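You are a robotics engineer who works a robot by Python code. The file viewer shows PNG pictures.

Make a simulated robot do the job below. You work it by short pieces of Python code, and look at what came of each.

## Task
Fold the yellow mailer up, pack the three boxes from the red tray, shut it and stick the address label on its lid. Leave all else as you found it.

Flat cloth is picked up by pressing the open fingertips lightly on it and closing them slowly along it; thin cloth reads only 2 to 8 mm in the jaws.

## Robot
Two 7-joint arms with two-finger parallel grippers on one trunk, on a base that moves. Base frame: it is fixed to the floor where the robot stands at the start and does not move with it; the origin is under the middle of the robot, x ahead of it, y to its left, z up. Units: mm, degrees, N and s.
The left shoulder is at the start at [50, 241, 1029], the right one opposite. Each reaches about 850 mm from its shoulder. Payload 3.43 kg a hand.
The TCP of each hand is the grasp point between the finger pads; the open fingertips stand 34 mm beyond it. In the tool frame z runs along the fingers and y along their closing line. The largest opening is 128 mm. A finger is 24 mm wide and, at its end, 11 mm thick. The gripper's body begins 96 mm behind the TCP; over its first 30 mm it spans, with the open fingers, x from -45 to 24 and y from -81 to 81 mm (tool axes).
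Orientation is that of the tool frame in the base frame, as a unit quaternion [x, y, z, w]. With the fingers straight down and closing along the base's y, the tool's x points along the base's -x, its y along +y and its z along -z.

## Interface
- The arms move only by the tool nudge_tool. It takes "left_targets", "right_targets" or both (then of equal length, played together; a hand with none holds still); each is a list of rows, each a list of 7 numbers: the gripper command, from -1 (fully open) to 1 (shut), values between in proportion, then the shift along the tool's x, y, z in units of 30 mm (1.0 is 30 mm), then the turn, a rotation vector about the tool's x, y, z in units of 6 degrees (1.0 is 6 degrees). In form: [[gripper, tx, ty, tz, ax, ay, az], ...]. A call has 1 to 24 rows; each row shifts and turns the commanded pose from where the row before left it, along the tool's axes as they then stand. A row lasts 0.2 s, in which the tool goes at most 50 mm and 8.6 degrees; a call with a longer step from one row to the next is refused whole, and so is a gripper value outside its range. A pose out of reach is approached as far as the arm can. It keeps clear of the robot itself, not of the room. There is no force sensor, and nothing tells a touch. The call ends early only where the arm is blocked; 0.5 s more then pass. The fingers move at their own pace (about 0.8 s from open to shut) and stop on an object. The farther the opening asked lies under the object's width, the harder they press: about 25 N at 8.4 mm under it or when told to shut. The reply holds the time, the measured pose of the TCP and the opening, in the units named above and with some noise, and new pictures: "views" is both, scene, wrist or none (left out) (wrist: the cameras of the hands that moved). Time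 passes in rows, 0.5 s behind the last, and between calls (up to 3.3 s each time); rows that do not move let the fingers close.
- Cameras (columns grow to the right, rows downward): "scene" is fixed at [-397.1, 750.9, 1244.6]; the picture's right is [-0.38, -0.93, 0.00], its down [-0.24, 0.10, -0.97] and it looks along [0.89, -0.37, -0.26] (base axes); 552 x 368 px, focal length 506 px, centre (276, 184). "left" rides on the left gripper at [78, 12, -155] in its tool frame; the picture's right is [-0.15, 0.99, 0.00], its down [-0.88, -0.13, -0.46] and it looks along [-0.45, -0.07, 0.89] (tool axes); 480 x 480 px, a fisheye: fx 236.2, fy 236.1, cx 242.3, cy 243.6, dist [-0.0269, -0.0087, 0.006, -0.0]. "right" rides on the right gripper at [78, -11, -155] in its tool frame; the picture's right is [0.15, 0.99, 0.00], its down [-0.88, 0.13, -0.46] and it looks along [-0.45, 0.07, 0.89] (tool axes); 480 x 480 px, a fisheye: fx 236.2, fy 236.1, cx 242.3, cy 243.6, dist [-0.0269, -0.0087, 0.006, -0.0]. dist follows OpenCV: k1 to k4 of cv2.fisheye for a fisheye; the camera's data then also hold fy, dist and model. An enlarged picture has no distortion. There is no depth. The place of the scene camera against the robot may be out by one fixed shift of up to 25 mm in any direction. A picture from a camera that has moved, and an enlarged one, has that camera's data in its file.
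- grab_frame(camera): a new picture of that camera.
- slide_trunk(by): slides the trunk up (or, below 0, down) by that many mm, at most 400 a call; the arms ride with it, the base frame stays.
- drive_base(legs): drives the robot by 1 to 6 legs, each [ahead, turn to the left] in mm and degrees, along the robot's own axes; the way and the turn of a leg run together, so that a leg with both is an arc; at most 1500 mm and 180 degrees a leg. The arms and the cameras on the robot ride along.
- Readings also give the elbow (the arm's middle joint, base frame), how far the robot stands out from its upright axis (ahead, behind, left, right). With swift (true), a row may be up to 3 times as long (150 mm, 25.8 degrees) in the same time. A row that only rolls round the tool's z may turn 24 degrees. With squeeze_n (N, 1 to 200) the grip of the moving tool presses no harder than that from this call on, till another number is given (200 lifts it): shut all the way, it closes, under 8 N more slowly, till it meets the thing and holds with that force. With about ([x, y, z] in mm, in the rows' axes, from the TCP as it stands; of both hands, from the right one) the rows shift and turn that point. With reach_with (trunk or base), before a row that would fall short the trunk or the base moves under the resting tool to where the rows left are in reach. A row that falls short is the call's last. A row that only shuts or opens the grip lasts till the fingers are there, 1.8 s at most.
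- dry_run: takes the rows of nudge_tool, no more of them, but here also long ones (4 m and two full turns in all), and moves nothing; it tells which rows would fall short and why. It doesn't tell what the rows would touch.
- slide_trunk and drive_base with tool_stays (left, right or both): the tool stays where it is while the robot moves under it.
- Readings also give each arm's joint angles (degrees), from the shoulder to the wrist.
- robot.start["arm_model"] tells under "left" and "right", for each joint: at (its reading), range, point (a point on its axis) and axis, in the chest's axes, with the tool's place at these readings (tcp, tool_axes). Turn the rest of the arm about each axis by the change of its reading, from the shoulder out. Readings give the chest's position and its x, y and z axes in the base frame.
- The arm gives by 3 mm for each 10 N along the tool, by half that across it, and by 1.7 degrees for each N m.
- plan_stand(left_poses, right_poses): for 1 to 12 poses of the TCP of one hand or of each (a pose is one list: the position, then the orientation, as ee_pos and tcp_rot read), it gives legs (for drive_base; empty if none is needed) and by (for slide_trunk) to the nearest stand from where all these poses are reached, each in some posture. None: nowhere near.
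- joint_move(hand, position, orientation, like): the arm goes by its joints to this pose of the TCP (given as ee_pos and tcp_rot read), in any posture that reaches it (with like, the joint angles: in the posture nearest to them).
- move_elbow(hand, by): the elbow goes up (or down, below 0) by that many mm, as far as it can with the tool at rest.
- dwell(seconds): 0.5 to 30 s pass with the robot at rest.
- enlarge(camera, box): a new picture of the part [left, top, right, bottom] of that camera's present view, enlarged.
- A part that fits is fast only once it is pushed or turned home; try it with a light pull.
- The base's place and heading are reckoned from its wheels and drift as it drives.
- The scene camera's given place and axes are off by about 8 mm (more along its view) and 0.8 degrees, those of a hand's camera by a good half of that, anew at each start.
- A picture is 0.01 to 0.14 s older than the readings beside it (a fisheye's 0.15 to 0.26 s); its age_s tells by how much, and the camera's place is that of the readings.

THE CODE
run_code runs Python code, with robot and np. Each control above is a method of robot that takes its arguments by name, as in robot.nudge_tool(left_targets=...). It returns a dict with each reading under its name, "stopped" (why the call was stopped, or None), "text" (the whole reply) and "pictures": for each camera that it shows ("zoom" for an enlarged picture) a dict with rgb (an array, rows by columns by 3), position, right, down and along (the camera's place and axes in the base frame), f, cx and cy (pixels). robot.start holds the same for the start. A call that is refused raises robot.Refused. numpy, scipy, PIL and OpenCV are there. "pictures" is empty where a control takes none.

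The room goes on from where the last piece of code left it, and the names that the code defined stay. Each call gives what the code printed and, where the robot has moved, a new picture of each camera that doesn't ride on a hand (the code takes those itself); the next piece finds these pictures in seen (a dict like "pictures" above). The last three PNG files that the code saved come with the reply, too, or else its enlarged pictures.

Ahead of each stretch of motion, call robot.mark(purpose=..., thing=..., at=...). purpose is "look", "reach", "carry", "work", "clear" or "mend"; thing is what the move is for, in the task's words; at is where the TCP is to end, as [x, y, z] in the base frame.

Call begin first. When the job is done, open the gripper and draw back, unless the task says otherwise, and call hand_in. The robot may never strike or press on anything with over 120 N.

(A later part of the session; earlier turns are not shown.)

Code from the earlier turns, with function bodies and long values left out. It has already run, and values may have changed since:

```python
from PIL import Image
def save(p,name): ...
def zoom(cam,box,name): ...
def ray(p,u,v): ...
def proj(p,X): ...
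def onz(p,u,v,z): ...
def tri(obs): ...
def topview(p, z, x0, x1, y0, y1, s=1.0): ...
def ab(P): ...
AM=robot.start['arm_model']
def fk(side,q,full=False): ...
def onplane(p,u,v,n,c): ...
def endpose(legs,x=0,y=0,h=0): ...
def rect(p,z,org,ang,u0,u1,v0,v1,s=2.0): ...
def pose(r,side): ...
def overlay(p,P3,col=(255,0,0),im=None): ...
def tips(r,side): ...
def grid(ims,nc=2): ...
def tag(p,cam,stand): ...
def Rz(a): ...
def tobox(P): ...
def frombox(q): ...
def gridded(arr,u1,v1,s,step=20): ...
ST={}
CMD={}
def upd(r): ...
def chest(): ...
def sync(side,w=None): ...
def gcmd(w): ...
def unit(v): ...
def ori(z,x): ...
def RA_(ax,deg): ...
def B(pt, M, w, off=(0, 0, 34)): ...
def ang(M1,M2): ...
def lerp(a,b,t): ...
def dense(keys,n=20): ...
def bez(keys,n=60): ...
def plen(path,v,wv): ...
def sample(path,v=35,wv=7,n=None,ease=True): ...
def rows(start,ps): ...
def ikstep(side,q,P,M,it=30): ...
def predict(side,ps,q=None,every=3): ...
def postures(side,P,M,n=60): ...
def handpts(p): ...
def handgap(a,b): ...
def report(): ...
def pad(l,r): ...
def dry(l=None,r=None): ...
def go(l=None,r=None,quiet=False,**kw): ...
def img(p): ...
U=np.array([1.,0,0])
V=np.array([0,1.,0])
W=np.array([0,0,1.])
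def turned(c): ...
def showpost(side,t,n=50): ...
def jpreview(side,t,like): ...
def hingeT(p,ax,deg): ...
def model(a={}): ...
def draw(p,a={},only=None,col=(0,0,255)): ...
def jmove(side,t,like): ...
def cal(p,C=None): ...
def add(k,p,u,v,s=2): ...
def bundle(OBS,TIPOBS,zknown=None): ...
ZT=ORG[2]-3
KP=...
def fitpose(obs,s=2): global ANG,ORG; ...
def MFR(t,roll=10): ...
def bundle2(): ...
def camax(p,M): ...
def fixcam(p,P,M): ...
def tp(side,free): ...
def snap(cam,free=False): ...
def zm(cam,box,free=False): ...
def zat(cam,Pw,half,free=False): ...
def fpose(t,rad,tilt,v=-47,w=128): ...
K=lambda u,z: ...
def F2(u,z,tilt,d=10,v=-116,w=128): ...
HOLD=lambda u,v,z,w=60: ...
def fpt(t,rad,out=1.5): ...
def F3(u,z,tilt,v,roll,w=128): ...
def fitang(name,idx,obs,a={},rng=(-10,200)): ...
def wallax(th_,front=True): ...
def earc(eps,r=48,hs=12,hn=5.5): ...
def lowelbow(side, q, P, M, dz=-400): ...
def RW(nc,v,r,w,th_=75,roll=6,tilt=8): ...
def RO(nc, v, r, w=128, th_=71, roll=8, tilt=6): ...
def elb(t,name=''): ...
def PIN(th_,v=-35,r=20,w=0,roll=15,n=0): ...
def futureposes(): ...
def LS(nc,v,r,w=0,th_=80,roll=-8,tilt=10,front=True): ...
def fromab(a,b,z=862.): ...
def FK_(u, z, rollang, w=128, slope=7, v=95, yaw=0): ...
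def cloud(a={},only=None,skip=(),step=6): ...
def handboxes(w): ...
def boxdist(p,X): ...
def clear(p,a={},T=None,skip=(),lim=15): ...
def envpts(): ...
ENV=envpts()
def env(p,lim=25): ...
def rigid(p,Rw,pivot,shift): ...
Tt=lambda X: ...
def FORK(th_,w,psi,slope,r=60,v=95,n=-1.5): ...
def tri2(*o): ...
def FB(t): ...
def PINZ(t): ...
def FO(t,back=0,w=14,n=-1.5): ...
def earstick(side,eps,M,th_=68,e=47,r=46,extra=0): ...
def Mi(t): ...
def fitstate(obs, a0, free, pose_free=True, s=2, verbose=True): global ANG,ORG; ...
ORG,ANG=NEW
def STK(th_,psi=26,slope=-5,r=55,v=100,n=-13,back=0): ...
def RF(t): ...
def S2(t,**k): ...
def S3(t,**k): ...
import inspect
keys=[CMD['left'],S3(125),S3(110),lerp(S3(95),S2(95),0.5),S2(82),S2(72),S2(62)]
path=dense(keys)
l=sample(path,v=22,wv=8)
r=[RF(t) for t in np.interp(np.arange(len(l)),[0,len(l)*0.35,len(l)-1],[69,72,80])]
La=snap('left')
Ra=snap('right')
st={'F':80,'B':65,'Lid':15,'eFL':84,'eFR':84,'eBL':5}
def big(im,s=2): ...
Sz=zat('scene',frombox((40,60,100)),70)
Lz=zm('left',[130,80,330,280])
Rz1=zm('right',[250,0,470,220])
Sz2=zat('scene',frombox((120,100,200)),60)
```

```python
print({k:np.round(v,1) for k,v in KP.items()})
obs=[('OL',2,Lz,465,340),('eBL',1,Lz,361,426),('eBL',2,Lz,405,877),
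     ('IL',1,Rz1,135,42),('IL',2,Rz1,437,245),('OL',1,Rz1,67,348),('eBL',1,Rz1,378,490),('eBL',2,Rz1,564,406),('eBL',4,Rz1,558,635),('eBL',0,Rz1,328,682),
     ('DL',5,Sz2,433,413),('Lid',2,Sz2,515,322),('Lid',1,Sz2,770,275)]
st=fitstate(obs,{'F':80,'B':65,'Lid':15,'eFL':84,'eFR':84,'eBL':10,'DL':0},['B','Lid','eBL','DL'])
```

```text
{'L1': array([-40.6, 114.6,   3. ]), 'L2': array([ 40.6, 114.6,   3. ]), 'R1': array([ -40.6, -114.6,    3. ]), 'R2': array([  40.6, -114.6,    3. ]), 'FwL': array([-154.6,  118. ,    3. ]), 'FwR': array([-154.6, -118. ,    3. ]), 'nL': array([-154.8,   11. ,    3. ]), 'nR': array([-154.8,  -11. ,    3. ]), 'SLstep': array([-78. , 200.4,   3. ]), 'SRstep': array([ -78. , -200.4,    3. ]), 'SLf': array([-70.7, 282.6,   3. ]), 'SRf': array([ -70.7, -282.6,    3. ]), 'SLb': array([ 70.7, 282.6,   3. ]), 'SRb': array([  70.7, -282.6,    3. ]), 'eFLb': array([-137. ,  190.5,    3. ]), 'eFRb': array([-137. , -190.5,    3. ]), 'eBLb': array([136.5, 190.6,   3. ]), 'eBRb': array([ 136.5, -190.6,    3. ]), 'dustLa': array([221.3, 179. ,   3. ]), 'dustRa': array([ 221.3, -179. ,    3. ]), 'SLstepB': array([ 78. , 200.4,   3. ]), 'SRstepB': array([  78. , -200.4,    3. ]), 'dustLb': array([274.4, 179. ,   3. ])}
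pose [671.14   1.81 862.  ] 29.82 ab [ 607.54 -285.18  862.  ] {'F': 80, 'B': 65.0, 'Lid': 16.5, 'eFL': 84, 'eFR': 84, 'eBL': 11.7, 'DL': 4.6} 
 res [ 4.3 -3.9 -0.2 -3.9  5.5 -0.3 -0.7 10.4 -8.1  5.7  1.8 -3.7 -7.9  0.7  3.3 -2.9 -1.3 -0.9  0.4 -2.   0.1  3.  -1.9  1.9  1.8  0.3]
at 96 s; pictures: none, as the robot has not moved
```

```python
obs+= [((-40.6,114.6,3),None,Rz1,109,629),((40.6,114.6,3),None,Rz1,261,675)]
KP[(-40.6,114.6,3)]=KP['L1']; KP[(40.6,114.6,3)]=KP['L2']
st=fitstate(obs,st,['B','Lid','eBL','DL','OL','IL'])
big(draw(Rz1,st)).save('r.png'); big(draw(Lz,st)).save('l.png'); big(draw(Sz,st)).save('s.png')
```

```text
pose [673.92   0.28 862.  ] 30.46 ab [ 609.4  -287.76  862.  ] {'F': 80, 'B': 66.3, 'Lid': 14.9, 'eFL': 84, 'eFR': 84, 'eBL': 12.1, 'DL': 2.7, 'OL': 1.6, 'IL': 0.2} 
 res [  2.8  -0.6  -1.3  -3.5   3.1  -0.7   0.2   1.2  -0.3  -3.2   1.1  -0.3 -10.6   4.3  -0.1  -1.   -2.1   0.9  -0.1   0.9   0.1   2.4  -0.8   1.2   0.7  -0.6
   1.3  -0.8   0.7  -0.9]
at 96 s; pictures: r.png, l.png, s.png
```

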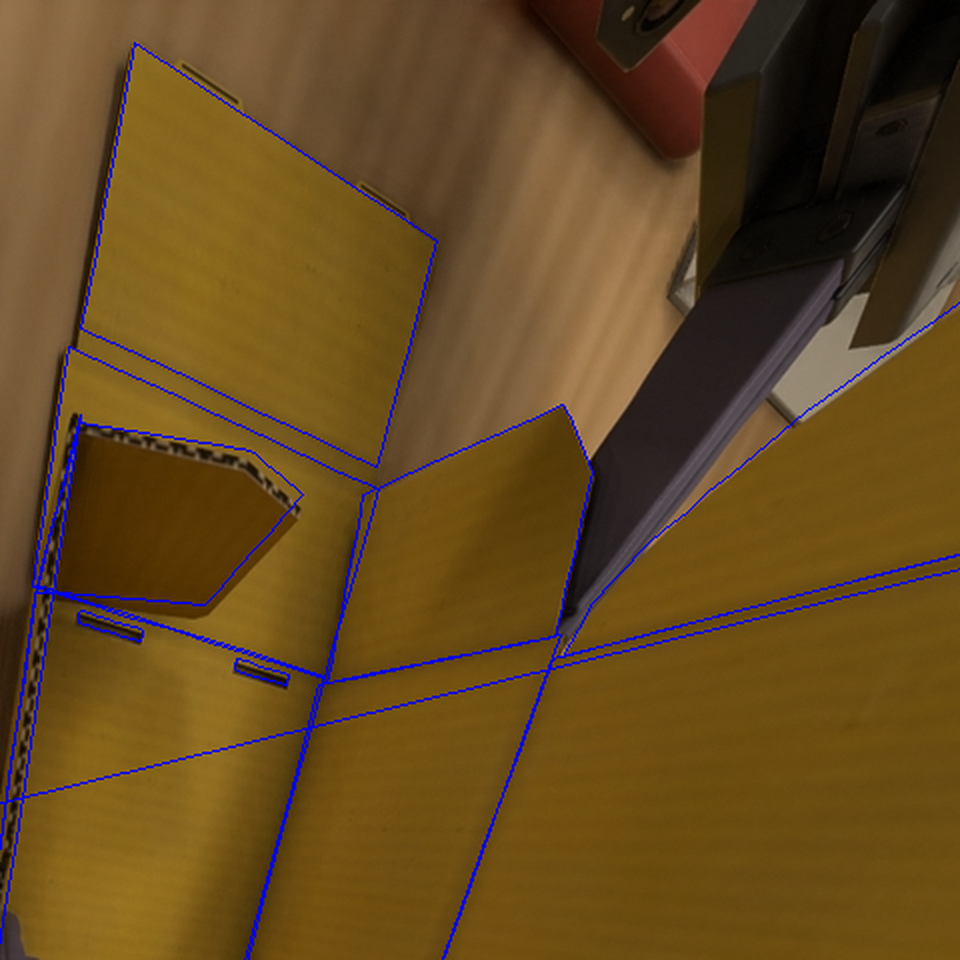

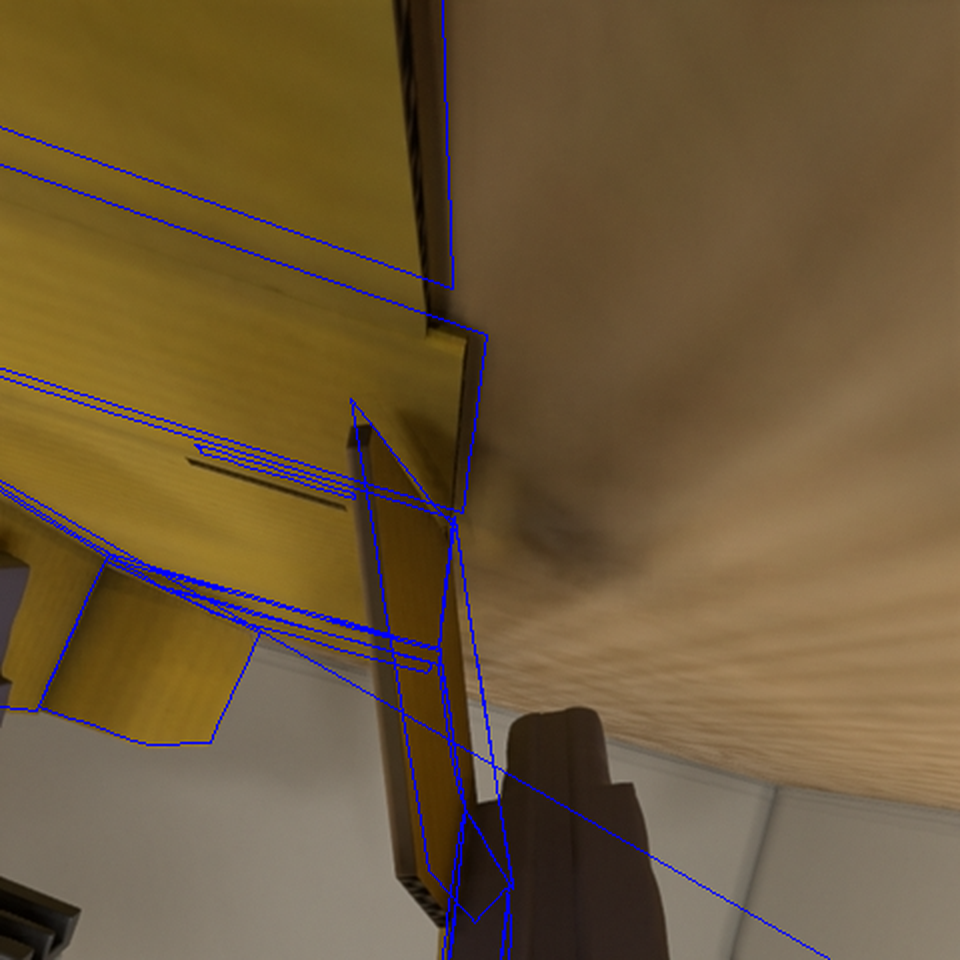

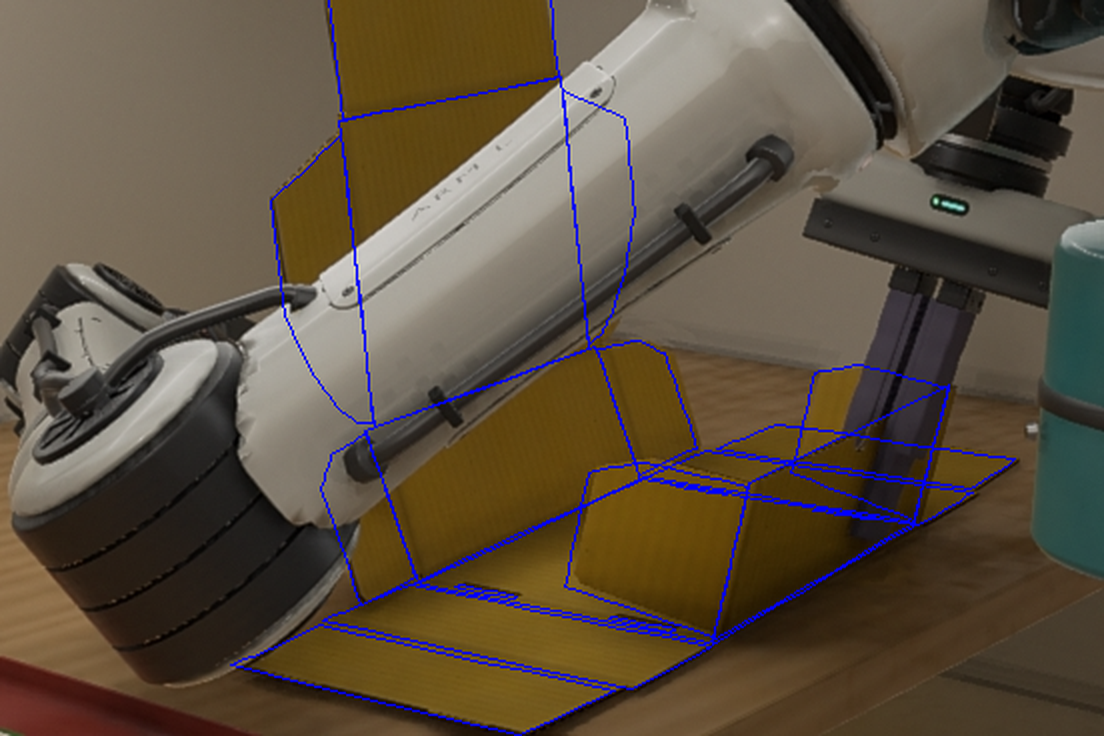

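```python
def SM(psi,slope,roll,th_=66):
    return RA_(-V,th_)@RA_(-W,psi)@RA_(U,slope)@ori(-V,-U)@Rz(roll)
def bodyclear(p,states,keys=('Lid','DL','eFL','F','OL','IL'),eps=None):
    best={}
    for a in states:
        for k,X in cloud(a,only=list(keys)).items():
            d,n=boxdist(p,X@Rz(ANG).T+[ORG[0],ORG[1],ZT])
            if k not in best or d<best[k][0]: best[k]=(round(d),n)
    return best
base={'F':80,'Lid':15,'eFL':84,'eFR':84}
for psi,slope,roll in [(20,13,0),(15,10,-30),(15,10,30),(12,15,-45),(12,15,45),(10,20,-30),(10,20,30)]:
    M=SM(psi,slope,roll); print('---',psi,slope,roll,'x',np.round(M[:,0],2),'z',np.round(M[:,2],2))
    for eps,thw,e,r_ in [(25,70,50,42),(90,72,52,36),(130,64,55,32),(160,58,55,30)]:
        p=earstick('L',eps,M,thw,e,r_)
        print(eps,np.round(tobox(p[0])),bodyclear(p,[dict(base,B=thw-6),dict(base,B=thw+8)]),env(p,40))
```

```text
--- 20 13 0 x [-0.38  0.34 -0.86] z [ 0.07 -0.92 -0.4 ]
25 [ 81. 195.  55.] {'F': (156, 'f-'), 'Lid': (54, 'f-'), 'eFL': (86, 'f-'), 'DL': (43, 'f-'), 'OL': (28, 'f+'), 'IL': (41, 'f+')} ['table 20', 'tray/cam 1']
90 [ 36. 157.  63.] {'F': (106, 'f-'), 'Lid': (45, 'f+'), 'eFL': (34, 'f-'), 'DL': (45, 'f+'), 'OL': (34, 'f+'), 'IL': (51, 'cam')} ['table 28', 'tray/cam 24']
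130 [ 42. 119.  64.] {'F': (95, 'rail'), 'Lid': (41, 'f+thick'), 'eFL': (34, 'f-thick'), 'DL': (36, 'motor'), 'OL': (43, 'f+'), 'IL': (28, 'cam')} ['table 29']
160 [64. 97. 55.] {'F': (88, 'rail'), 'Lid': (26, 'f+thick'), 'eFL': (54, 'f-thick'), 'DL': (20, 'motor'), 'OL': (41, 'f+thick'), 'IL': (18, 'cam')} ['table 20']
--- 15 10 -30 x [-0.8   0.14 -0.58] z [ 0.05 -0.95 -0.3 ]
25 [ 84. 197.  51.] {'F': (158, 'f-'), 'Lid': (55, 'f-'), 'eFL': (88, 'f-'), 'DL': (41, 'f-'), 'OL': (25, 'f+'), 'IL': (34, 'f+thick')} ['table 5', 'tray/housing -0']
90 [ 37. 156.  60.] {'F': (106, 'f-'), 'Lid': (48, 'f+'), 'eFL': (34, 'f-'), 'DL': (48, 'f+'), 'OL': (33, 'f+'), 'IL': (14, 'rail')} ['table 14', 'tray/housing 33']
130 [ 42. 121.  61.] {'F': (109, 'f-thick'), 'Lid': (45, 'f+'), 'eFL': (37, 'f-thick'), 'DL': (46, 'f+thick'), 'OL': (40, 'rail'), 'IL': (15, 'rail')} ['table 15']
160 [61. 99. 54.] {'F': (109, 'rail'), 'Lid': (35, 'f+thick'), 'eFL': (53, 'f-thick'), 'DL': (31, 'motor'), 'OL': (19, 'rail'), 'IL': (14, 'housing')} ['table 8']
--- 15 10 30 x [ 0.12  0.31 -0.94] z [ 0.05 -0.95 -0.3 ]
25 [ 85. 198.  51.] {'F': (163, 'f-'), 'Lid': (57, 'f+'), 'eFL': (92, 'f-'), 'DL': (42, 'f+'), 'OL': (27, 'f-'), 'IL': (37, 'f-')} ['table 0', 'tray/cam -13']
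90 [ 37. 155.  60.] {'F': (110, 'f-'), 'Lid': (46, 'f+'), 'eFL': (38, 'f-'), 'DL': (44, 'f+thick'), 'OL': (36, 'f-'), 'IL': (38, 'cam')} ['table 9', 'tray/cam 15']
130 [ 44. 119.  61.] {'F': (98, 'rail'), 'Lid': (43, 'f+thick'), 'eFL': (38, 'f-thick'), 'DL': (34, 'rail'), 'OL': (44, 'f-'), 'IL': (8, 'cam')} ['table 10']
160 [61. 99. 54.] {'F': (90, 'rail'), 'Lid': (31, 'f+thick'), 'eFL': (54, 'f-thick'), 'DL': (17, 'rail'), 'OL': (43, 'f-thick'), 'IL': (3, 'cam')} ['table 3']
--- 12 15 -45 x [-0.92 -0.03 -0.39] z [ 0.15 -0.94 -0.29]
25 [ 82. 197.  51.] {'F': (160, 'f-'), 'Lid': (57, 'f-'), 'eFL': (90, 'f-'), 'DL': (42, 'f-'), 'OL': (25, 'f+'), 'IL': (28, 'rail')} ['table -3', 'tray/housing -3']
90 [ 34. 155.  60.] {'F': (108, 'f-'), 'Lid': (47, 'f-'), 'eFL': (35, 'f-'), 'DL': (47, 'f-'), 'OL': (34, 'f+'), 'IL': (7, 'rail')} ['table 7', 'tray/housing 37']
130 [ 41. 119.  60.] {'F': (109, 'f-thick'), 'Lid': (48, 'f-'), 'eFL': (37, 'f-thick'), 'DL': (50, 'f+'), 'OL': (36, 'rail'), 'IL': (7, 'rail')} ['table 7']
160 [58. 99. 54.] {'F': (107, 'cam'), 'Lid': (40, 'f-'), 'eFL': (50, 'f-thick'), 'DL': (41, 'motor'), 'OL': (14, 'rail'), 'IL': (1, 'rail')} ['table 0']
--- 12 15 45 x [ 0.36  0.33 -0.87] z [ 0.15 -0.94 -0.29]
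25 [ 82. 197.  51.] {'F': (161, 'f-'), 'Lid': (56, 'f+'), 'eFL': (90, 'f-'), 'DL': (42, 'f+'), 'OL': (25, 'f-'), 'IL': (28, 'rail')} ['table -3', 'tray/cam -14']
90 [ 34. 155.  60.] {'F': (106, 'f-thick'), 'Lid': (48, 'f+'), 'eFL': (36, 'f-'), 'DL': (48, 'f+'), 'OL': (34, 'f-'), 'IL': (35, 'rail')} ['table 6', 'tray/cam 16']
130 [ 41. 119.  60.] {'F': (88, 'rail'), 'Lid': (48, 'f+thick'), 'eFL': (32, 'f-thick'), 'DL': (28, 'rail'), 'OL': (38, 'rail'), 'IL': (5, 'cam')} ['table 7']
160 [58. 99. 54.] {'F': (78, 'rail'), 'Lid': (36, 'f+thick'), 'eFL': (46, 'f-thick'), 'DL': (11, 'rail'), 'OL': (29, 'rail'), 'IL': (-1, 'cam')} ['table 0']
--- 10 20 -30 x [-0.79 -0.02 -0.62] z [ 0.25 -0.93 -0.29]
25 [ 79. 196.  51.] {'F': (158, 'f-'), 'Lid': (55, 'f-'), 'eFL': (88, 'f-'), 'DL': (41, 'f-'), 'OL': (25, 'f+'), 'IL': (31, 'rail')} ['table 4', 'tray/housing 1']
90 [ 31. 155.  60.] {'F': (103, 'f-thick'), 'Lid': (48, 'f+'), 'eFL': (33, 'f-'), 'DL': (48, 'f+'), 'OL': (33, 'f+'), 'IL': (12, 'rail')} ['table 13', 'tray/housing 37']
130 [ 39. 118.  60.] {'F': (90, 'rail'), 'Lid': (46, 'f+'), 'eFL': (30, 'f-thick'), 'DL': (48, 'f+'), 'OL': (39, 'rail'), 'IL': (13, 'rail')} ['table 13']
160 [56. 98. 53.] {'F': (85, 'rail'), 'Lid': (40, 'f+'), 'eFL': (41, 'f-thick'), 'DL': (43, 'f+thick'), 'OL': (18, 'rail'), 'IL': (7, 'rail')} ['table 6']
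--- 10 20 30 x [ 0.09  0.32 -0.94] z [ 0.25 -0.93 -0.29]
25 [ 79. 197.  51.] {'F': (157, 'rail'), 'Lid': (58, 'f-'), 'eFL': (93, 'f-'), 'DL': (43, 'f+'), 'OL': (26, 'f-'), 'IL': (37, 'f-')} ['table -3', 'tray/cam -15']
90 [ 31. 156.  60.] {'F': (105, 'f-thick'), 'Lid': (46, 'f+'), 'eFL': (38, 'f-'), 'DL': (45, 'f+'), 'OL': (35, 'f-'), 'IL': (30, 'cam')} ['table 6', 'tray/cam 14']
130 [ 39. 117.  60.] {'F': (71, 'rail'), 'Lid': (45, 'f+'), 'eFL': (31, 'f-thick'), 'DL': (44, 'rail'), 'OL': (44, 'f-'), 'IL': (5, 'cam')} ['table 6']
160 [56. 98. 53.] {'F': (62, 'rail'), 'Lid': (38, 'f+'), 'eFL': (41, 'rail'), 'DL': (28, 'rail'), 'OL': (43, 'f-thick'), 'IL': (-1, 'cam')} ['table -1']
at 96 s; pictures: none, as the robot has not moved
```

```python
def envmin(p):
    H=handpts(p); A=np.array([ab(h) for h in H]); m=A[:,0]>455
    o={'table':A[m,2].min()-ZT if m.any() else 999,'wall':A[:,1].min()+717}
    for k,X in ENV.items(): o[k]=boxdist(p,X)[0]
    return o
def cl(states,keys):
    return np.concatenate([np.concatenate(list(cloud(a,only=list(keys)).values())) for a in states])@Rz(ANG).T+[ORG[0],ORG[1],ZT]
import itertools,time
t0=time.time()
for eps,thw,e,r_ in [(25,70,46,44),(60,73,48,42),(95,71,52,38),(130,64,55,33),(160,58,55,32)]:
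    XD=cl([dict(base,B=thw-6),dict(base,B=thw+8)],['DL','Lid']); XF=cl([dict(base,B=thw)],['eFL','F','OL','IL'])
    res=[]
    for psi,slope,roll in itertools.product([15,20,25,30,35],[8,16,24,32],[0,-15,-30,-45]):
        if eps<30 and slope>20: continue
        M=SM(psi,slope,roll); p=earstick('L',eps,M,thw,e,r_); ev=envmin(p)
        dD=boxdist(p,XD)[0]; dF=boxdist(p,XF)[0]
        res.append((min(dD-15,dF,ev['table'],ev['tray']-3,ev['sheet']-15),psi,slope,roll,round(dD),round(dF),{k:round(v) for k,v in ev.items() if k!='wall'}))
    res.sort(key=lambda x:-x[0]); print(eps); [print('  ',np.round(x[0]),x[1:]) for x in res[:6]]
print(time.time()-t0)
```

```text
25
   25.0 (30, 16, 0, 40, 31, {'table': 29, 'tray': 35, 'sheet': 81})
   25.0 (35, 8, 0, 40, 30, {'table': 29, 'tray': 42, 'sheet': 57})
   25.0 (35, 16, 0, 40, 31, {'table': 30, 'tray': 51, 'sheet': 81})
   24.0 (30, 8, -45, 39, 27, {'table': 29, 'tray': 35, 'sheet': 67})
   24.0 (30, 16, -45, 39, 27, {'table': 28, 'tray': 43, 'sheet': 87})
   24.0 (35, 8, -45, 39, 27, {'table': 29, 'tray': 47, 'sheet': 65})
60
   26.0 (30, 24, -15, 41, 34, {'table': 35, 'tray': 58, 'sheet': 128})
   26.0 (30, 32, -15, 41, 34, {'table': 36, 'tray': 68, 'sheet': 148})
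   26.0 (25, 16, -15, 41, 33, {'table': 35, 'tray': 37, 'sheet': 111})
   26.0 (30, 16, -15, 41, 33, {'table': 35, 'tray': 49, 'sheet': 109})
   26.0 (35, 32, -15, 41, 35, {'table': 36, 'tray': 78, 'sheet': 147})
   26.0 (25, 24, -15, 41, 34, {'table': 35, 'tray': 47, 'sheet': 129})
95
   32.0 (35, 32, -45, 47, 32, {'table': 39, 'tray': 107, 'sheet': 182})
   32.0 (30, 24, -45, 47, 36, {'table': 38, 'tray': 87, 'sheet': 164})
   32.0 (25, 16, -45, 47, 36, {'table': 39, 'tray': 63, 'sheet': 145})
   32.0 (30, 32, -45, 47, 32, {'table': 38, 'tray': 97, 'sheet': 183})
   32.0 (25, 24, -45, 47, 35, {'table': 38, 'tray': 74, 'sheet': 166})
   31.0 (25, 24, -30, 46, 34, {'table': 38, 'tray': 77, 'sheet': 157})
130
   32.0 (20, 24, -45, 47, 34, {'table': 34, 'tray': 87, 'sheet': 171})
   32.0 (30, 32, -45, 47, 33, {'table': 37, 'tray': 118, 'sheet': 189})
   31.0 (25, 24, -45, 46, 36, {'table': 37, 'tray': 96, 'sheet': 169})
   31.0 (35, 32, -45, 46, 35, {'table': 37, 'tray': 130, 'sheet': 189})
   31.0 (25, 32, -45, 46, 31, {'table': 36, 'tray': 107, 'sheet': 190})
   30.0 (20, 24, -30, 45, 31, {'table': 36, 'tray': 86, 'sheet': 163})
160
   24.0 (20, 24, -45, 39, 28, {'table': 28, 'tray': 101, 'sheet': 160})
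   23.0 (30, 32, -45, 38, 47, {'table': 30, 'tray': 128, 'sheet': 181})
   23.0 (15, 24, -30, 38, 23, {'table': 23, 'tray': 82, 'sheet': 154})
   23.0 (25, 32, -45, 38, 44, {'table': 29, 'tray': 119, 'sheet': 180})
   23.0 (15, 32, -30, 38, 30, {'table': 29, 'tray': 99, 'sheet': 176})
   22.0 (20, 32, -30, 37, 36, {'table': 29, 'tray': 110, 'sheet': 175})
54.30884766578674
at 96 s; pictures: none, as the robot has not moved
```

```python
SCH=[(22,69,44,44,28,15,-8),(40,72,47,43,28,18,-15),(60,73,49,42,27,22,-22),(78,72,51,40,26,24,-29),(95,70,52,38,25,25,-35),(113,67,54,35,24,26,-39),(130,64,55,33,23,27,-42),(146,61,55,32,22,28,-44),(160,59,55,32,22,28,-45)]
EK=[earstick('L',eps,SM(ps,sl,ro),thw,e,r_) for eps,thw,e,r_,ps,sl,ro in SCH]
c=CMD['left']; k1=lerp(c,EK[0],0.55)
path=dense([c,k1]+EK)
l=sample(path,v=20,wv=7)
print(len(l))
XB=cl([dict(base,B=66)],['B']); XD=cl([dict(base,B=60),dict(base,B=66),dict(base,B=80)],['DL','Lid'])
for p in l:
    print(np.round(tobox(p[0]+p[1][:,2]*34)),'B',np.round(boxdist(p,XB)[0]),'D',boxdist(p,XD),{k:round(v) for k,v in envmin(p).items() if k!='wall'},round(handgap(p,CMD['right'])))
predict('left',l)
```

```text
13
[111. 101.  42.] B 0.0 D (np.float64(8.541601442092464), 'f-') {'table': 27, 'tray': 36, 'sheet': 62} 203
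[104. 119.  41.] B -2.0 D (np.float64(17.35044704983806), 'f-thick') {'table': 27, 'tray': 30, 'sheet': 62} 208
[ 97. 137.  41.] B 13.0 D (np.float64(27.537854533257956), 'f-') {'table': 28, 'tray': 29, 'sheet': 68} 215
[ 90. 155.  41.] B 31.0 D (np.float64(36.16275692610597), 'f-') {'table': 28, 'tray': 28, 'sheet': 73} 224
[ 76. 158.  44.] B 38.0 D (np.float64(37.683826922715234), 'f-') {'table': 31, 'tray': 36, 'sheet': 91} 217
[ 63. 153.  47.] B 40.0 D (np.float64(39.85434510115093), 'f-') {'table': 34, 'tray': 47, 'sheet': 113} 204
[ 52. 145.  50.] B 41.0 D (np.float64(42.48316193326508), 'f-') {'table': 36, 'tray': 60, 'sheet': 133} 191
[ 44. 134.  51.] B 40.0 D (np.float64(44.281384495554015), 'f+') {'table': 37, 'tray': 72, 'sheet': 150} 176
[ 41. 117.  52.] B 39.0 D (np.float64(43.741195572701116), 'f+') {'table': 38, 'tray': 79, 'sheet': 164} 160
[43. 98. 51.] B 36.0 D (np.float64(41.23657217998601), 'f+') {'table': 38, 'tray': 88, 'sheet': 172} 147
[52. 82. 49.] B 27.0 D (np.float64(32.55565818855839), 'motor') {'table': 35, 'tray': 99, 'sheet': 176} 140
[61. 71. 45.] B 18.0 D (np.float64(23.735248147457302), 'motor') {'table': 32, 'tray': 106, 'sheet': 174} 136
[66. 67. 43.] B 13.0 D (np.float64(18.769330058092955), 'motor') {'table': 30, 'tray': 108, 'sheet': 172} 136
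left 0 [ 30  46 -43  94 107 -44 -38] err 0 elbow ab [ 454.  264. 1030.] wrist [ 680.   66. 1014.]
left 3 [ 27  57 -43 104 105 -43 -29] err 0 elbow ab [ 432.  310. 1065.] wrist [ 650.  104. 1039.]
left 6 [ 25  64 -48 121  79 -30  16] err 0 elbow ab [ 418.  331. 1086.] wrist [ 579.   79. 1053.]
left 9 [ 20  52 -45 124  53 -36  51] err 0 elbow ab [ 417.  296. 1035.] wrist [ 554.   29. 1048.]
left 12 [ 21  43 -44 118  48 -38  56] err 0 elbow ab [ 425.  260. 1005.] wrist [ 570.   -2. 1036.]
at 96 s; pictures: none, as the robot has not moved
```

```python
robot.mark(purpose='work',thing='back left ear of the mailer',at=list(l[-1][0]))
go(l[:10],None)
La=snap('left'); Ra=snap('right')
s1=dict(base,B=66,eBL=115)
big(draw(La,s1,only=['B','eBL','OL','base','eFL','DL'])).save('l.png')
Rz1=zm('right',[250,0,470,220]); big(draw(Rz1,s1,only=['B','eBL','OL','base','eFL','DL'])).save('r.png')
```

```text
left tcp box [ 35.77 127.95  67.67] off [ 1.13  1.62 -1.  ] rot off [0.04 0.14 0.03] w 0.0 q [ 19  52 -43 124  53 -36  50] elbow ab [ 414.  294. 1030.]
right tcp box [-88.18 -32.92  54.07] off [-1.64  0.35  1.53] rot off [-0.32 -0.19 -0.16] w 2.4 q [  42   41  -52  124 -116   92  -42] elbow ab [ 305. -610. 1047.]
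t 99.6 chest [226.6, -49.1, 1218.4]
at 100 s; pictures: scene, l.png, r.png
```

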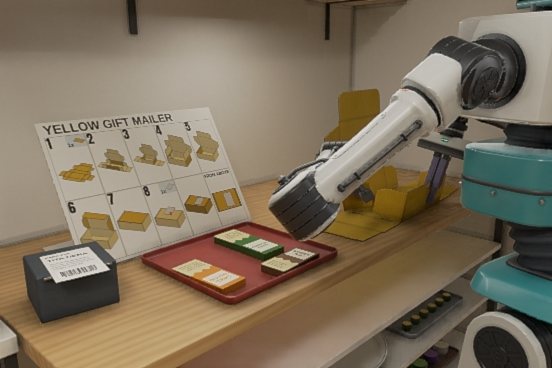

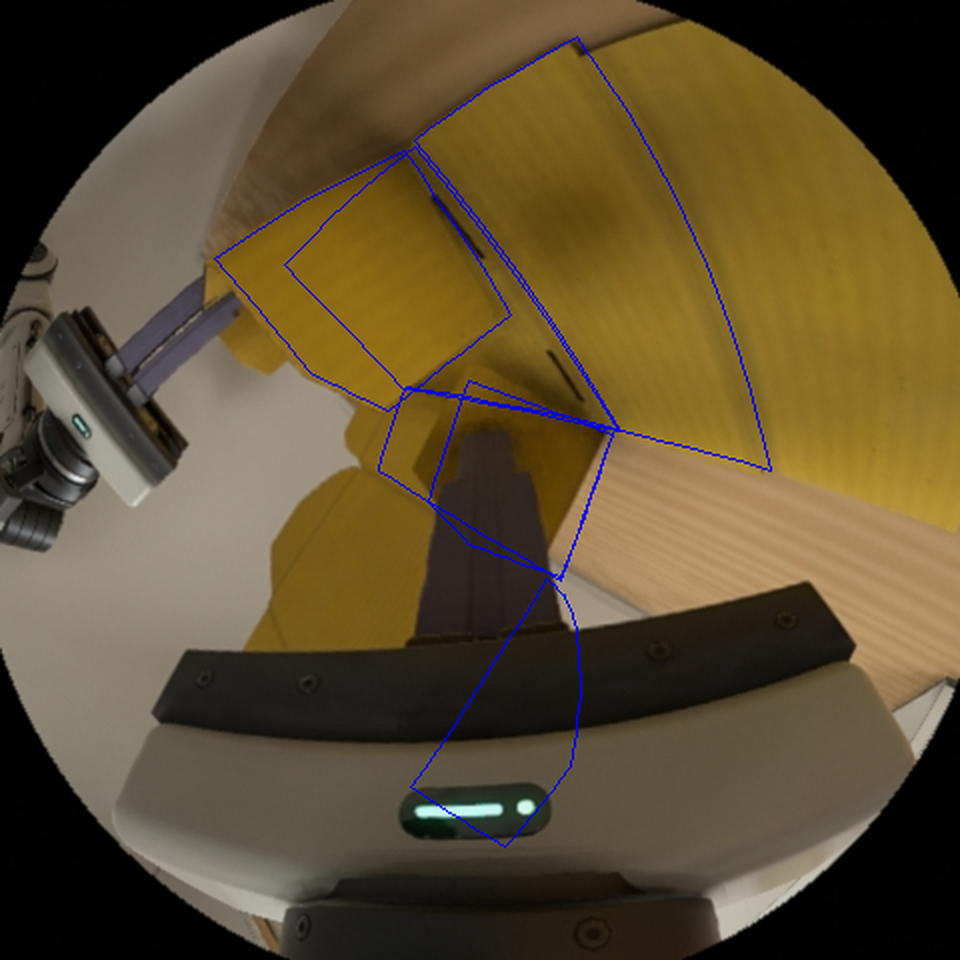

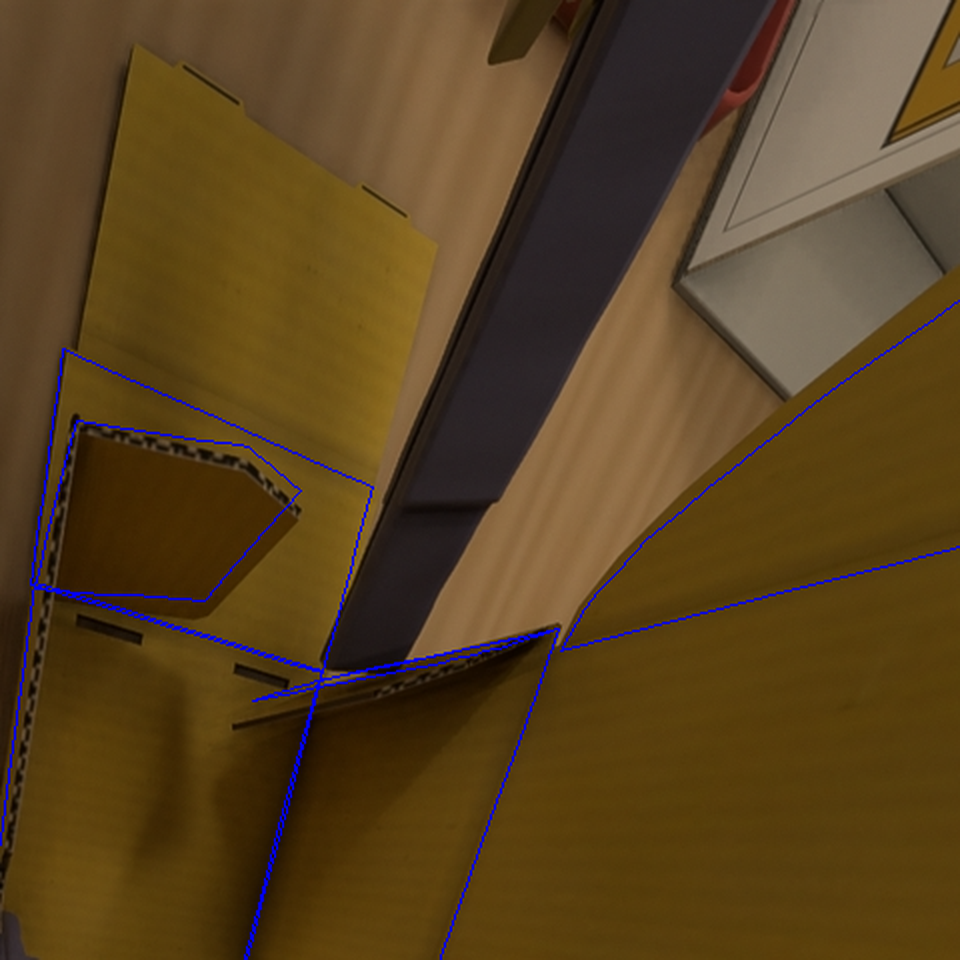

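```python
go(l[10:],None)
La=snap('left')
s1=dict(base,B=60,eBL=160)
big(draw(La,s1,only=['B','eBL','OL','base','eFL','DL'])).save('l.png')
Rz1=zm('right',[250,0,470,220]); big(draw(Rz1,s1,only=['B','eBL','OL','base','eFL','DL'])).save('r.png')
```

```text
left tcp box [55.37 95.77 59.57] off [-0.36  1.06 -0.6 ] rot off [-0.03 -0.06 -0.01] w 0.0 q [ 20  43 -44 118  48 -38  56] elbow ab [ 424.  259. 1004.]
right tcp box [-88.34 -32.6   54.07] off [-1.8   0.67  1.53] rot off [-0.3  -0.17 -0.31] w 2.4 q [  42   41  -52  124 -117   92  -42] elbow ab [ 305. -610. 1047.]
t 100.6 chest [226.5, -49.1, 1218.8]
at 101 s; pictures: scene, l.png, r.png
```

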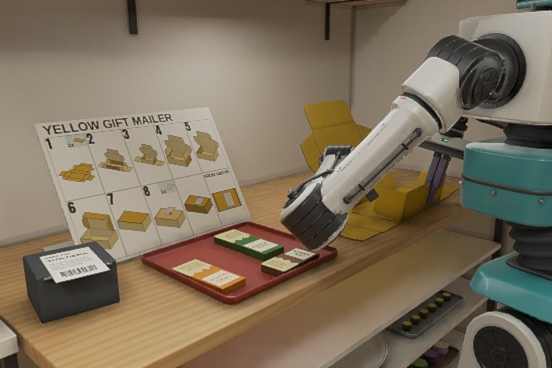

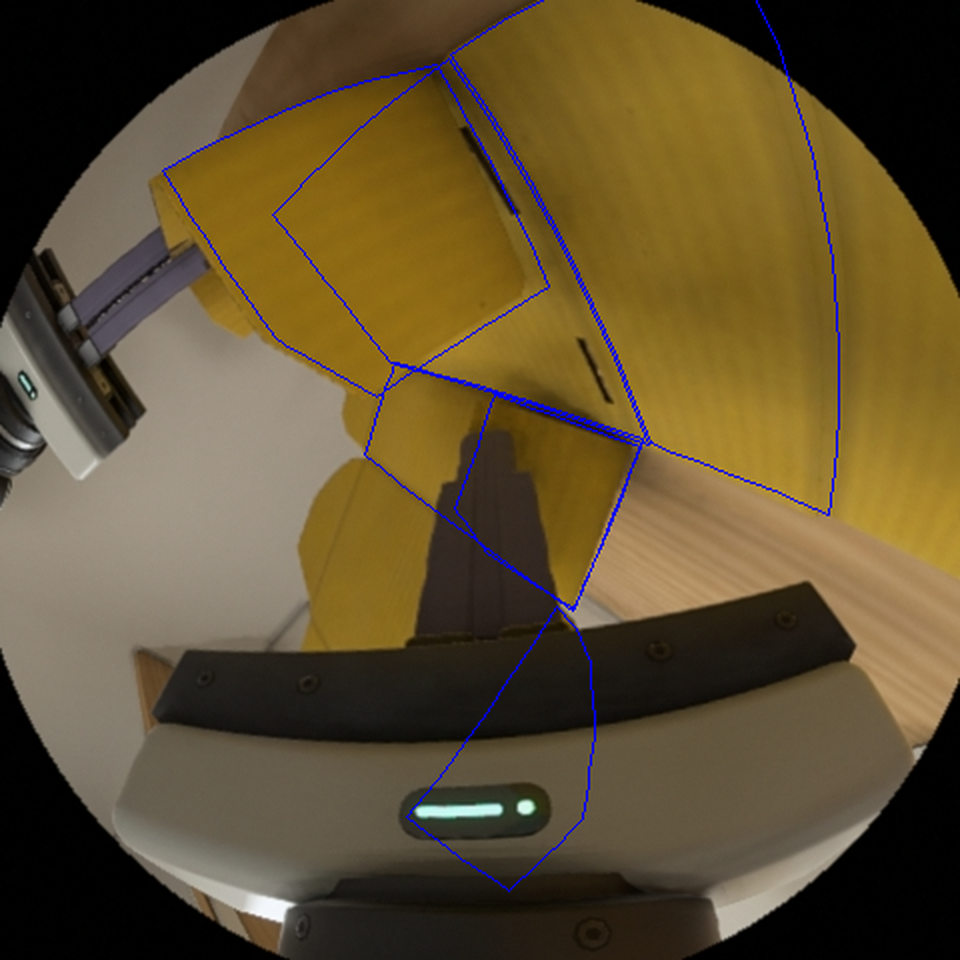

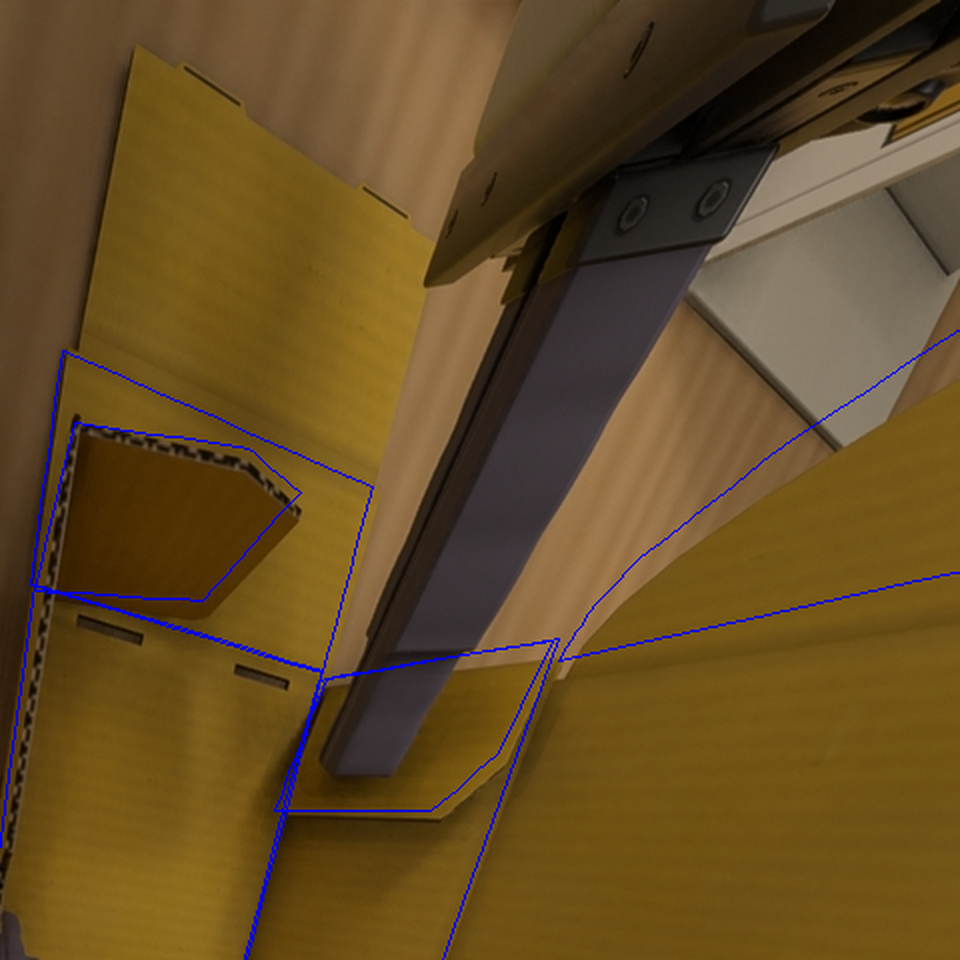

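```python
obs=[('eBL',1,Rz1,281,816),('eBL',2,Rz1,441,820),('eBL',4,Rz1,553,660),('Lid',3,Rz1,565,680),('eBL',4,La,568,603),('eBL',1,La,476,400)]
s2=fitstate(obs,dict(base,B=55,eBL=155),['B','eBL'],pose_free=False)
```

```text
pose [673.92   0.28 862.  ] 30.46 ab [ 609.4  -287.76  862.  ] {'F': 80, 'Lid': 15, 'eFL': 84, 'eFR': 84, 'B': 53.3, 'eBL': 161.5} 
 res [  0.6  -1.1  -0.9  -1.6  -3.9  -6.5 -13.8  -5.4   8.6   1.7   9.8   0.9]
at 101 s; pictures: none, as the robot has not moved
```

```python
Lz=zm('left',[130,10,330,210]); big(draw(Lz,dict(base,B=53,eBL=161,eFL=88),only=['eFL','base','slotL-40','slotL40','OL'])).save('l.png')
big(draw(Rz1,dict(base,B=53,eBL=161,eFL=88),only=['eFL','base','slotL-40','slotL40','OL'])).save('r.png')
```

```text
at 101 s; pictures: l.png, r.png
```

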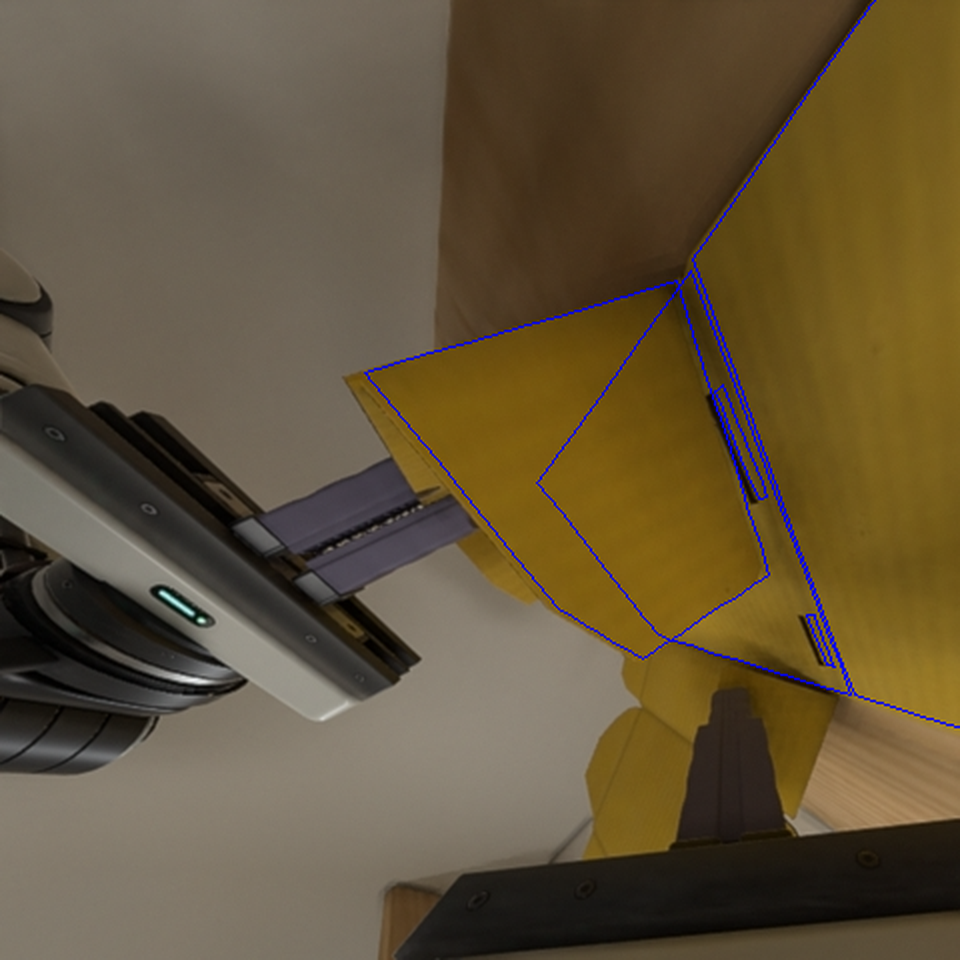

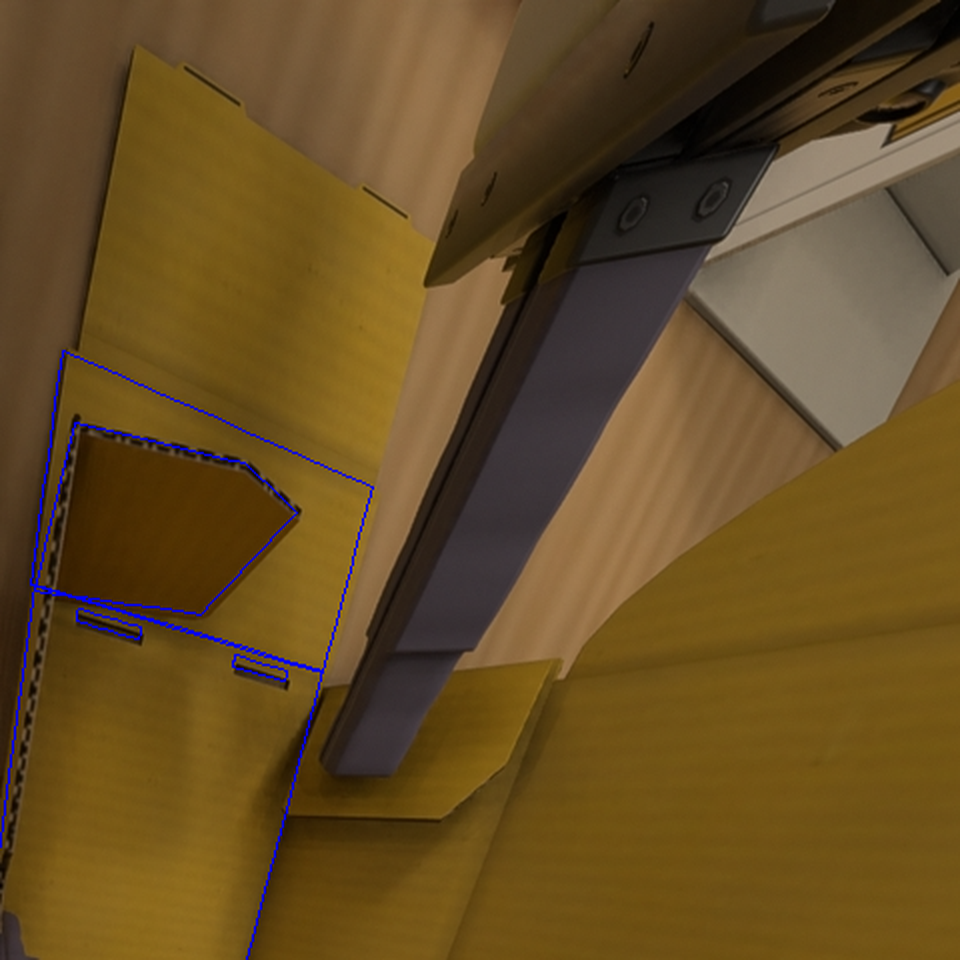

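```python
def HD(az,el,xh=V,roll=0):
    a,e=np.radians(az),np.radians(el); h=np.array([np.cos(e)*np.cos(a),np.cos(e)*np.sin(a),np.sin(e)])
    return ori(-h,xh)@Rz(roll)
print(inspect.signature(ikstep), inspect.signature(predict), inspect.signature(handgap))
print(np.round(CMD['right'][1],2), np.round(Rz(ANG).T@CMD['right'][1],2))
print(np.round(ori(-W,V),2))
print(AM['right']['range'],AM['left']['range'])
```

```text
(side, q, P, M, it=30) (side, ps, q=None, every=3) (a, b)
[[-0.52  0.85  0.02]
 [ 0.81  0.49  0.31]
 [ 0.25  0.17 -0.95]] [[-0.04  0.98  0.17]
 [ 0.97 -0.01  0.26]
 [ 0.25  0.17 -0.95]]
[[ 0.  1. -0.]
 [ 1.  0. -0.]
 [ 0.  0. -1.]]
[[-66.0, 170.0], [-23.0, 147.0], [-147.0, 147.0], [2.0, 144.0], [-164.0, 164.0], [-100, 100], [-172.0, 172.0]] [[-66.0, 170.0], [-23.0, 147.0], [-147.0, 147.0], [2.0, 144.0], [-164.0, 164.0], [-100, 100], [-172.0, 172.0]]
at 101 s; pictures: none, as the robot has not moved
```

```python
_EC={}
def earstick2(side,eps,M,th_,e,r):
    s=1 if side=='L' else -1; h,rr,nn=wallax(th_,False); a=np.radians(eps)
    d=s*V*np.cos(a)+nn*np.sin(a); o=s*V*np.sin(a)-nn*np.cos(a)
    key=(side,eps,th_)
    if key not in _EC: _EC[key]=cloud({'B':th_,'eB'+side:eps},only=['eB'+side],step=3)['eB'+side]
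    X=_EC[key]@Rz(ANG).T+[ORG[0],ORG[1],ZT]; dist=50.
    for _ in range(12):
        p=B(h+s*V*118+d*e+rr*r+o*dist,M,0,(0,0,28)); g=boxdist(p,X)[0]-1.5
        if g<0.3: break
        dist-=g
    return p
qR=np.array(ST['right_joint angles'],float)
base={'F':71,'Lid':15,'eFL':87,'eFR':85,'eBL':86}
t0=time.time()
for eps,thw,e,r_,azs in [(0,64,48,40,[-70,-85,-100]),(50,72,49,42,[-90,-105,-120]),(95,68,52,38,[-105,-125,-145]),(130,62,55,33,[-120,-140,-160]),(165,53,55,32,[-120,-140,-160,-180])]:
    XD=cl([dict(base,B=thw-6),dict(base,B=thw+(8 if eps<120 else 4))],['DR','Lid']); XF=cl([dict(base,B=thw)],['eFR','F','OR','IR'])
    res=[]
    for az,el,roll in itertools.product(azs,[35,45,55,65],[-30,0,30]):
        M=HD(az,el,unit(V+W),roll); p=earstick2('R',eps,M,thw,e,r_); ev=envmin(p)
        dD=boxdist(p,XD)[0]; dF=boxdist(p,XF)[0]
        q,err,pts=ikstep('right',qR,p[0],p[1],60); eb=ab(pts[3])[1]
        res.append((min(dD-12,dF+5,ev['table']+5,ev['wall']-15,eb+665,(99-abs(q[5]))*5 ,30-err*5),az,el,roll,round(dD),round(dF),round(ev['table']),round(ev['wall']),round(eb),np.round(q).astype(int).tolist()))
    res.sort(key=lambda x:-x[0]); print(eps); [print('  ',np.round(x[0]),x[1:]) for x in res[:7]]
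print(time.time()-t0)
```

```text
0
   11.0 (-100, 55, 30, 25, 38, 6, 63, -503, [73, 12, -45, 14, -99, 90, -79])
   7.0 (-100, 55, -30, 19, 40, 6, 63, -503, [74, 12, -49, 14, -96, 90, -139])
   6.0 (-100, 55, 0, 18, 41, 8, 63, -508, [72, 13, -47, 17, -97, 90, -108])
   -7.0 (-100, 65, 0, 5, 41, 9, 105, -520, [70, 16, -50, 33, -104, 90, -96])
   -7.0 (-100, 65, -30, 5, 41, 7, 105, -519, [71, 16, -52, 32, -102, 89, -126])
   -8.0 (-100, 65, 30, 4, 39, 8, 105, -517, [70, 15, -47, 32, -106, 90, -66])
   -18.0 (-85, 65, 0, 10, 38, 11, 106, -464, [80, 5, -53, 4, -104, 93, -111])
50
   28.0 (-120, 45, 30, 41, 35, 36, 43, -615, [43, 41, -33, 78, -89, 79, -53])
   26.0 (-120, 45, 0, 38, 33, 34, 41, -618, [44, 41, -36, 77, -87, 77, -83])
   26.0 (-120, 55, 30, 38, 36, 37, 76, -610, [48, 39, -37, 80, -98, 84, -45])
   24.0 (-105, 55, 30, 36, 35, 36, 62, -594, [55, 34, -40, 67, -94, 92, -54])
   19.0 (-120, 55, 0, 31, 34, 36, 74, -614, [49, 40, -40, 79, -96, 82, -76])
   18.0 (-105, 55, 0, 30, 35, 37, 61, -597, [56, 34, -42, 66, -93, 91, -84])
   17.0 (-120, 45, -30, 29, 33, 34, 42, -622, [45, 42, -38, 78, -86, 76, -113])
95
   30.0 (-105, 45, 30, 42, 40, 42, 57, -604, [47, 37, -36, 74, -86, 88, -53])
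   30.0 (-145, 45, 30, 43, 29, 43, 122, -633, [28, 49, -31, 109, -109, 61, -26])
   30.0 (-125, 45, 30, 44, 38, 43, 80, -625, [36, 45, -32, 93, -92, 73, -43])
   30.0 (-125, 35, -30, 47, 34, 40, 55, -634, [32, 48, -33, 91, -79, 63, -113])
   30.0 (-145, 55, 30, 44, 33, 44, 147, -625, [37, 45, -35, 106, -113, 75, -22])
   30.0 (-145, 35, 30, 43, 26, 43, 102, -634, [19, 51, -27, 109, -102, 48, -34])
   30.0 (-125, 35, 0, 45, 37, 41, 54, -630, [31, 47, -31, 91, -81, 64, -83])
130
   30.0 (-160, 55, 0, 48, 30, 41, 222, -613, [39, 41, -44, 115, -130, 75, -33])
   30.0 (-140, 55, 0, 50, 31, 41, 174, -618, [41, 42, -41, 106, -113, 74, -49])
   30.0 (-120, 45, 30, 47, 34, 40, 110, -608, [38, 40, -34, 92, -94, 75, -41])
   30.0 (-160, 55, -30, 52, 30, 43, 220, -625, [43, 44, -49, 115, -128, 72, -61])
   30.0 (-160, 65, 30, 48, 45, 44, 216, -590, [45, 34, -44, 108, -128, 89, -9])
   30.0 (-120, 35, 0, 49, 33, 38, 83, -614, [34, 42, -33, 89, -83, 67, -81])
   30.0 (-140, 65, 30, 46, 44, 44, 199, -594, [47, 35, -42, 102, -117, 88, -19])
165
   27.0 (-180, 55, -30, 39, 34, 32, 307, -583, [48, 33, -59, 112, -146, 81, -45])
   27.0 (-120, 35, -30, 39, 22, 28, 109, -600, [38, 38, -38, 85, -85, 65, -110])
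   26.0 (-180, 65, -30, 38, 43, 33, 300, -571, [55, 29, -60, 104, -135, 88, -54])
   26.0 (-120, 45, -30, 38, 22, 29, 136, -600, [43, 37, -42, 88, -94, 70, -100])
   25.0 (-160, 65, -30, 37, 35, 32, 270, -582, [53, 32, -56, 102, -127, 83, -65])
   25.0 (-160, 65, 0, 37, 54, 32, 269, -574, [50, 30, -51, 102, -129, 86, -37])
   25.0 (-140, 65, -30, 37, 39, 32, 233, -585, [53, 32, -53, 96, -116, 82, -76])
9.536017656326294
at 101 s; pictures: none, as the robot has not moved
```

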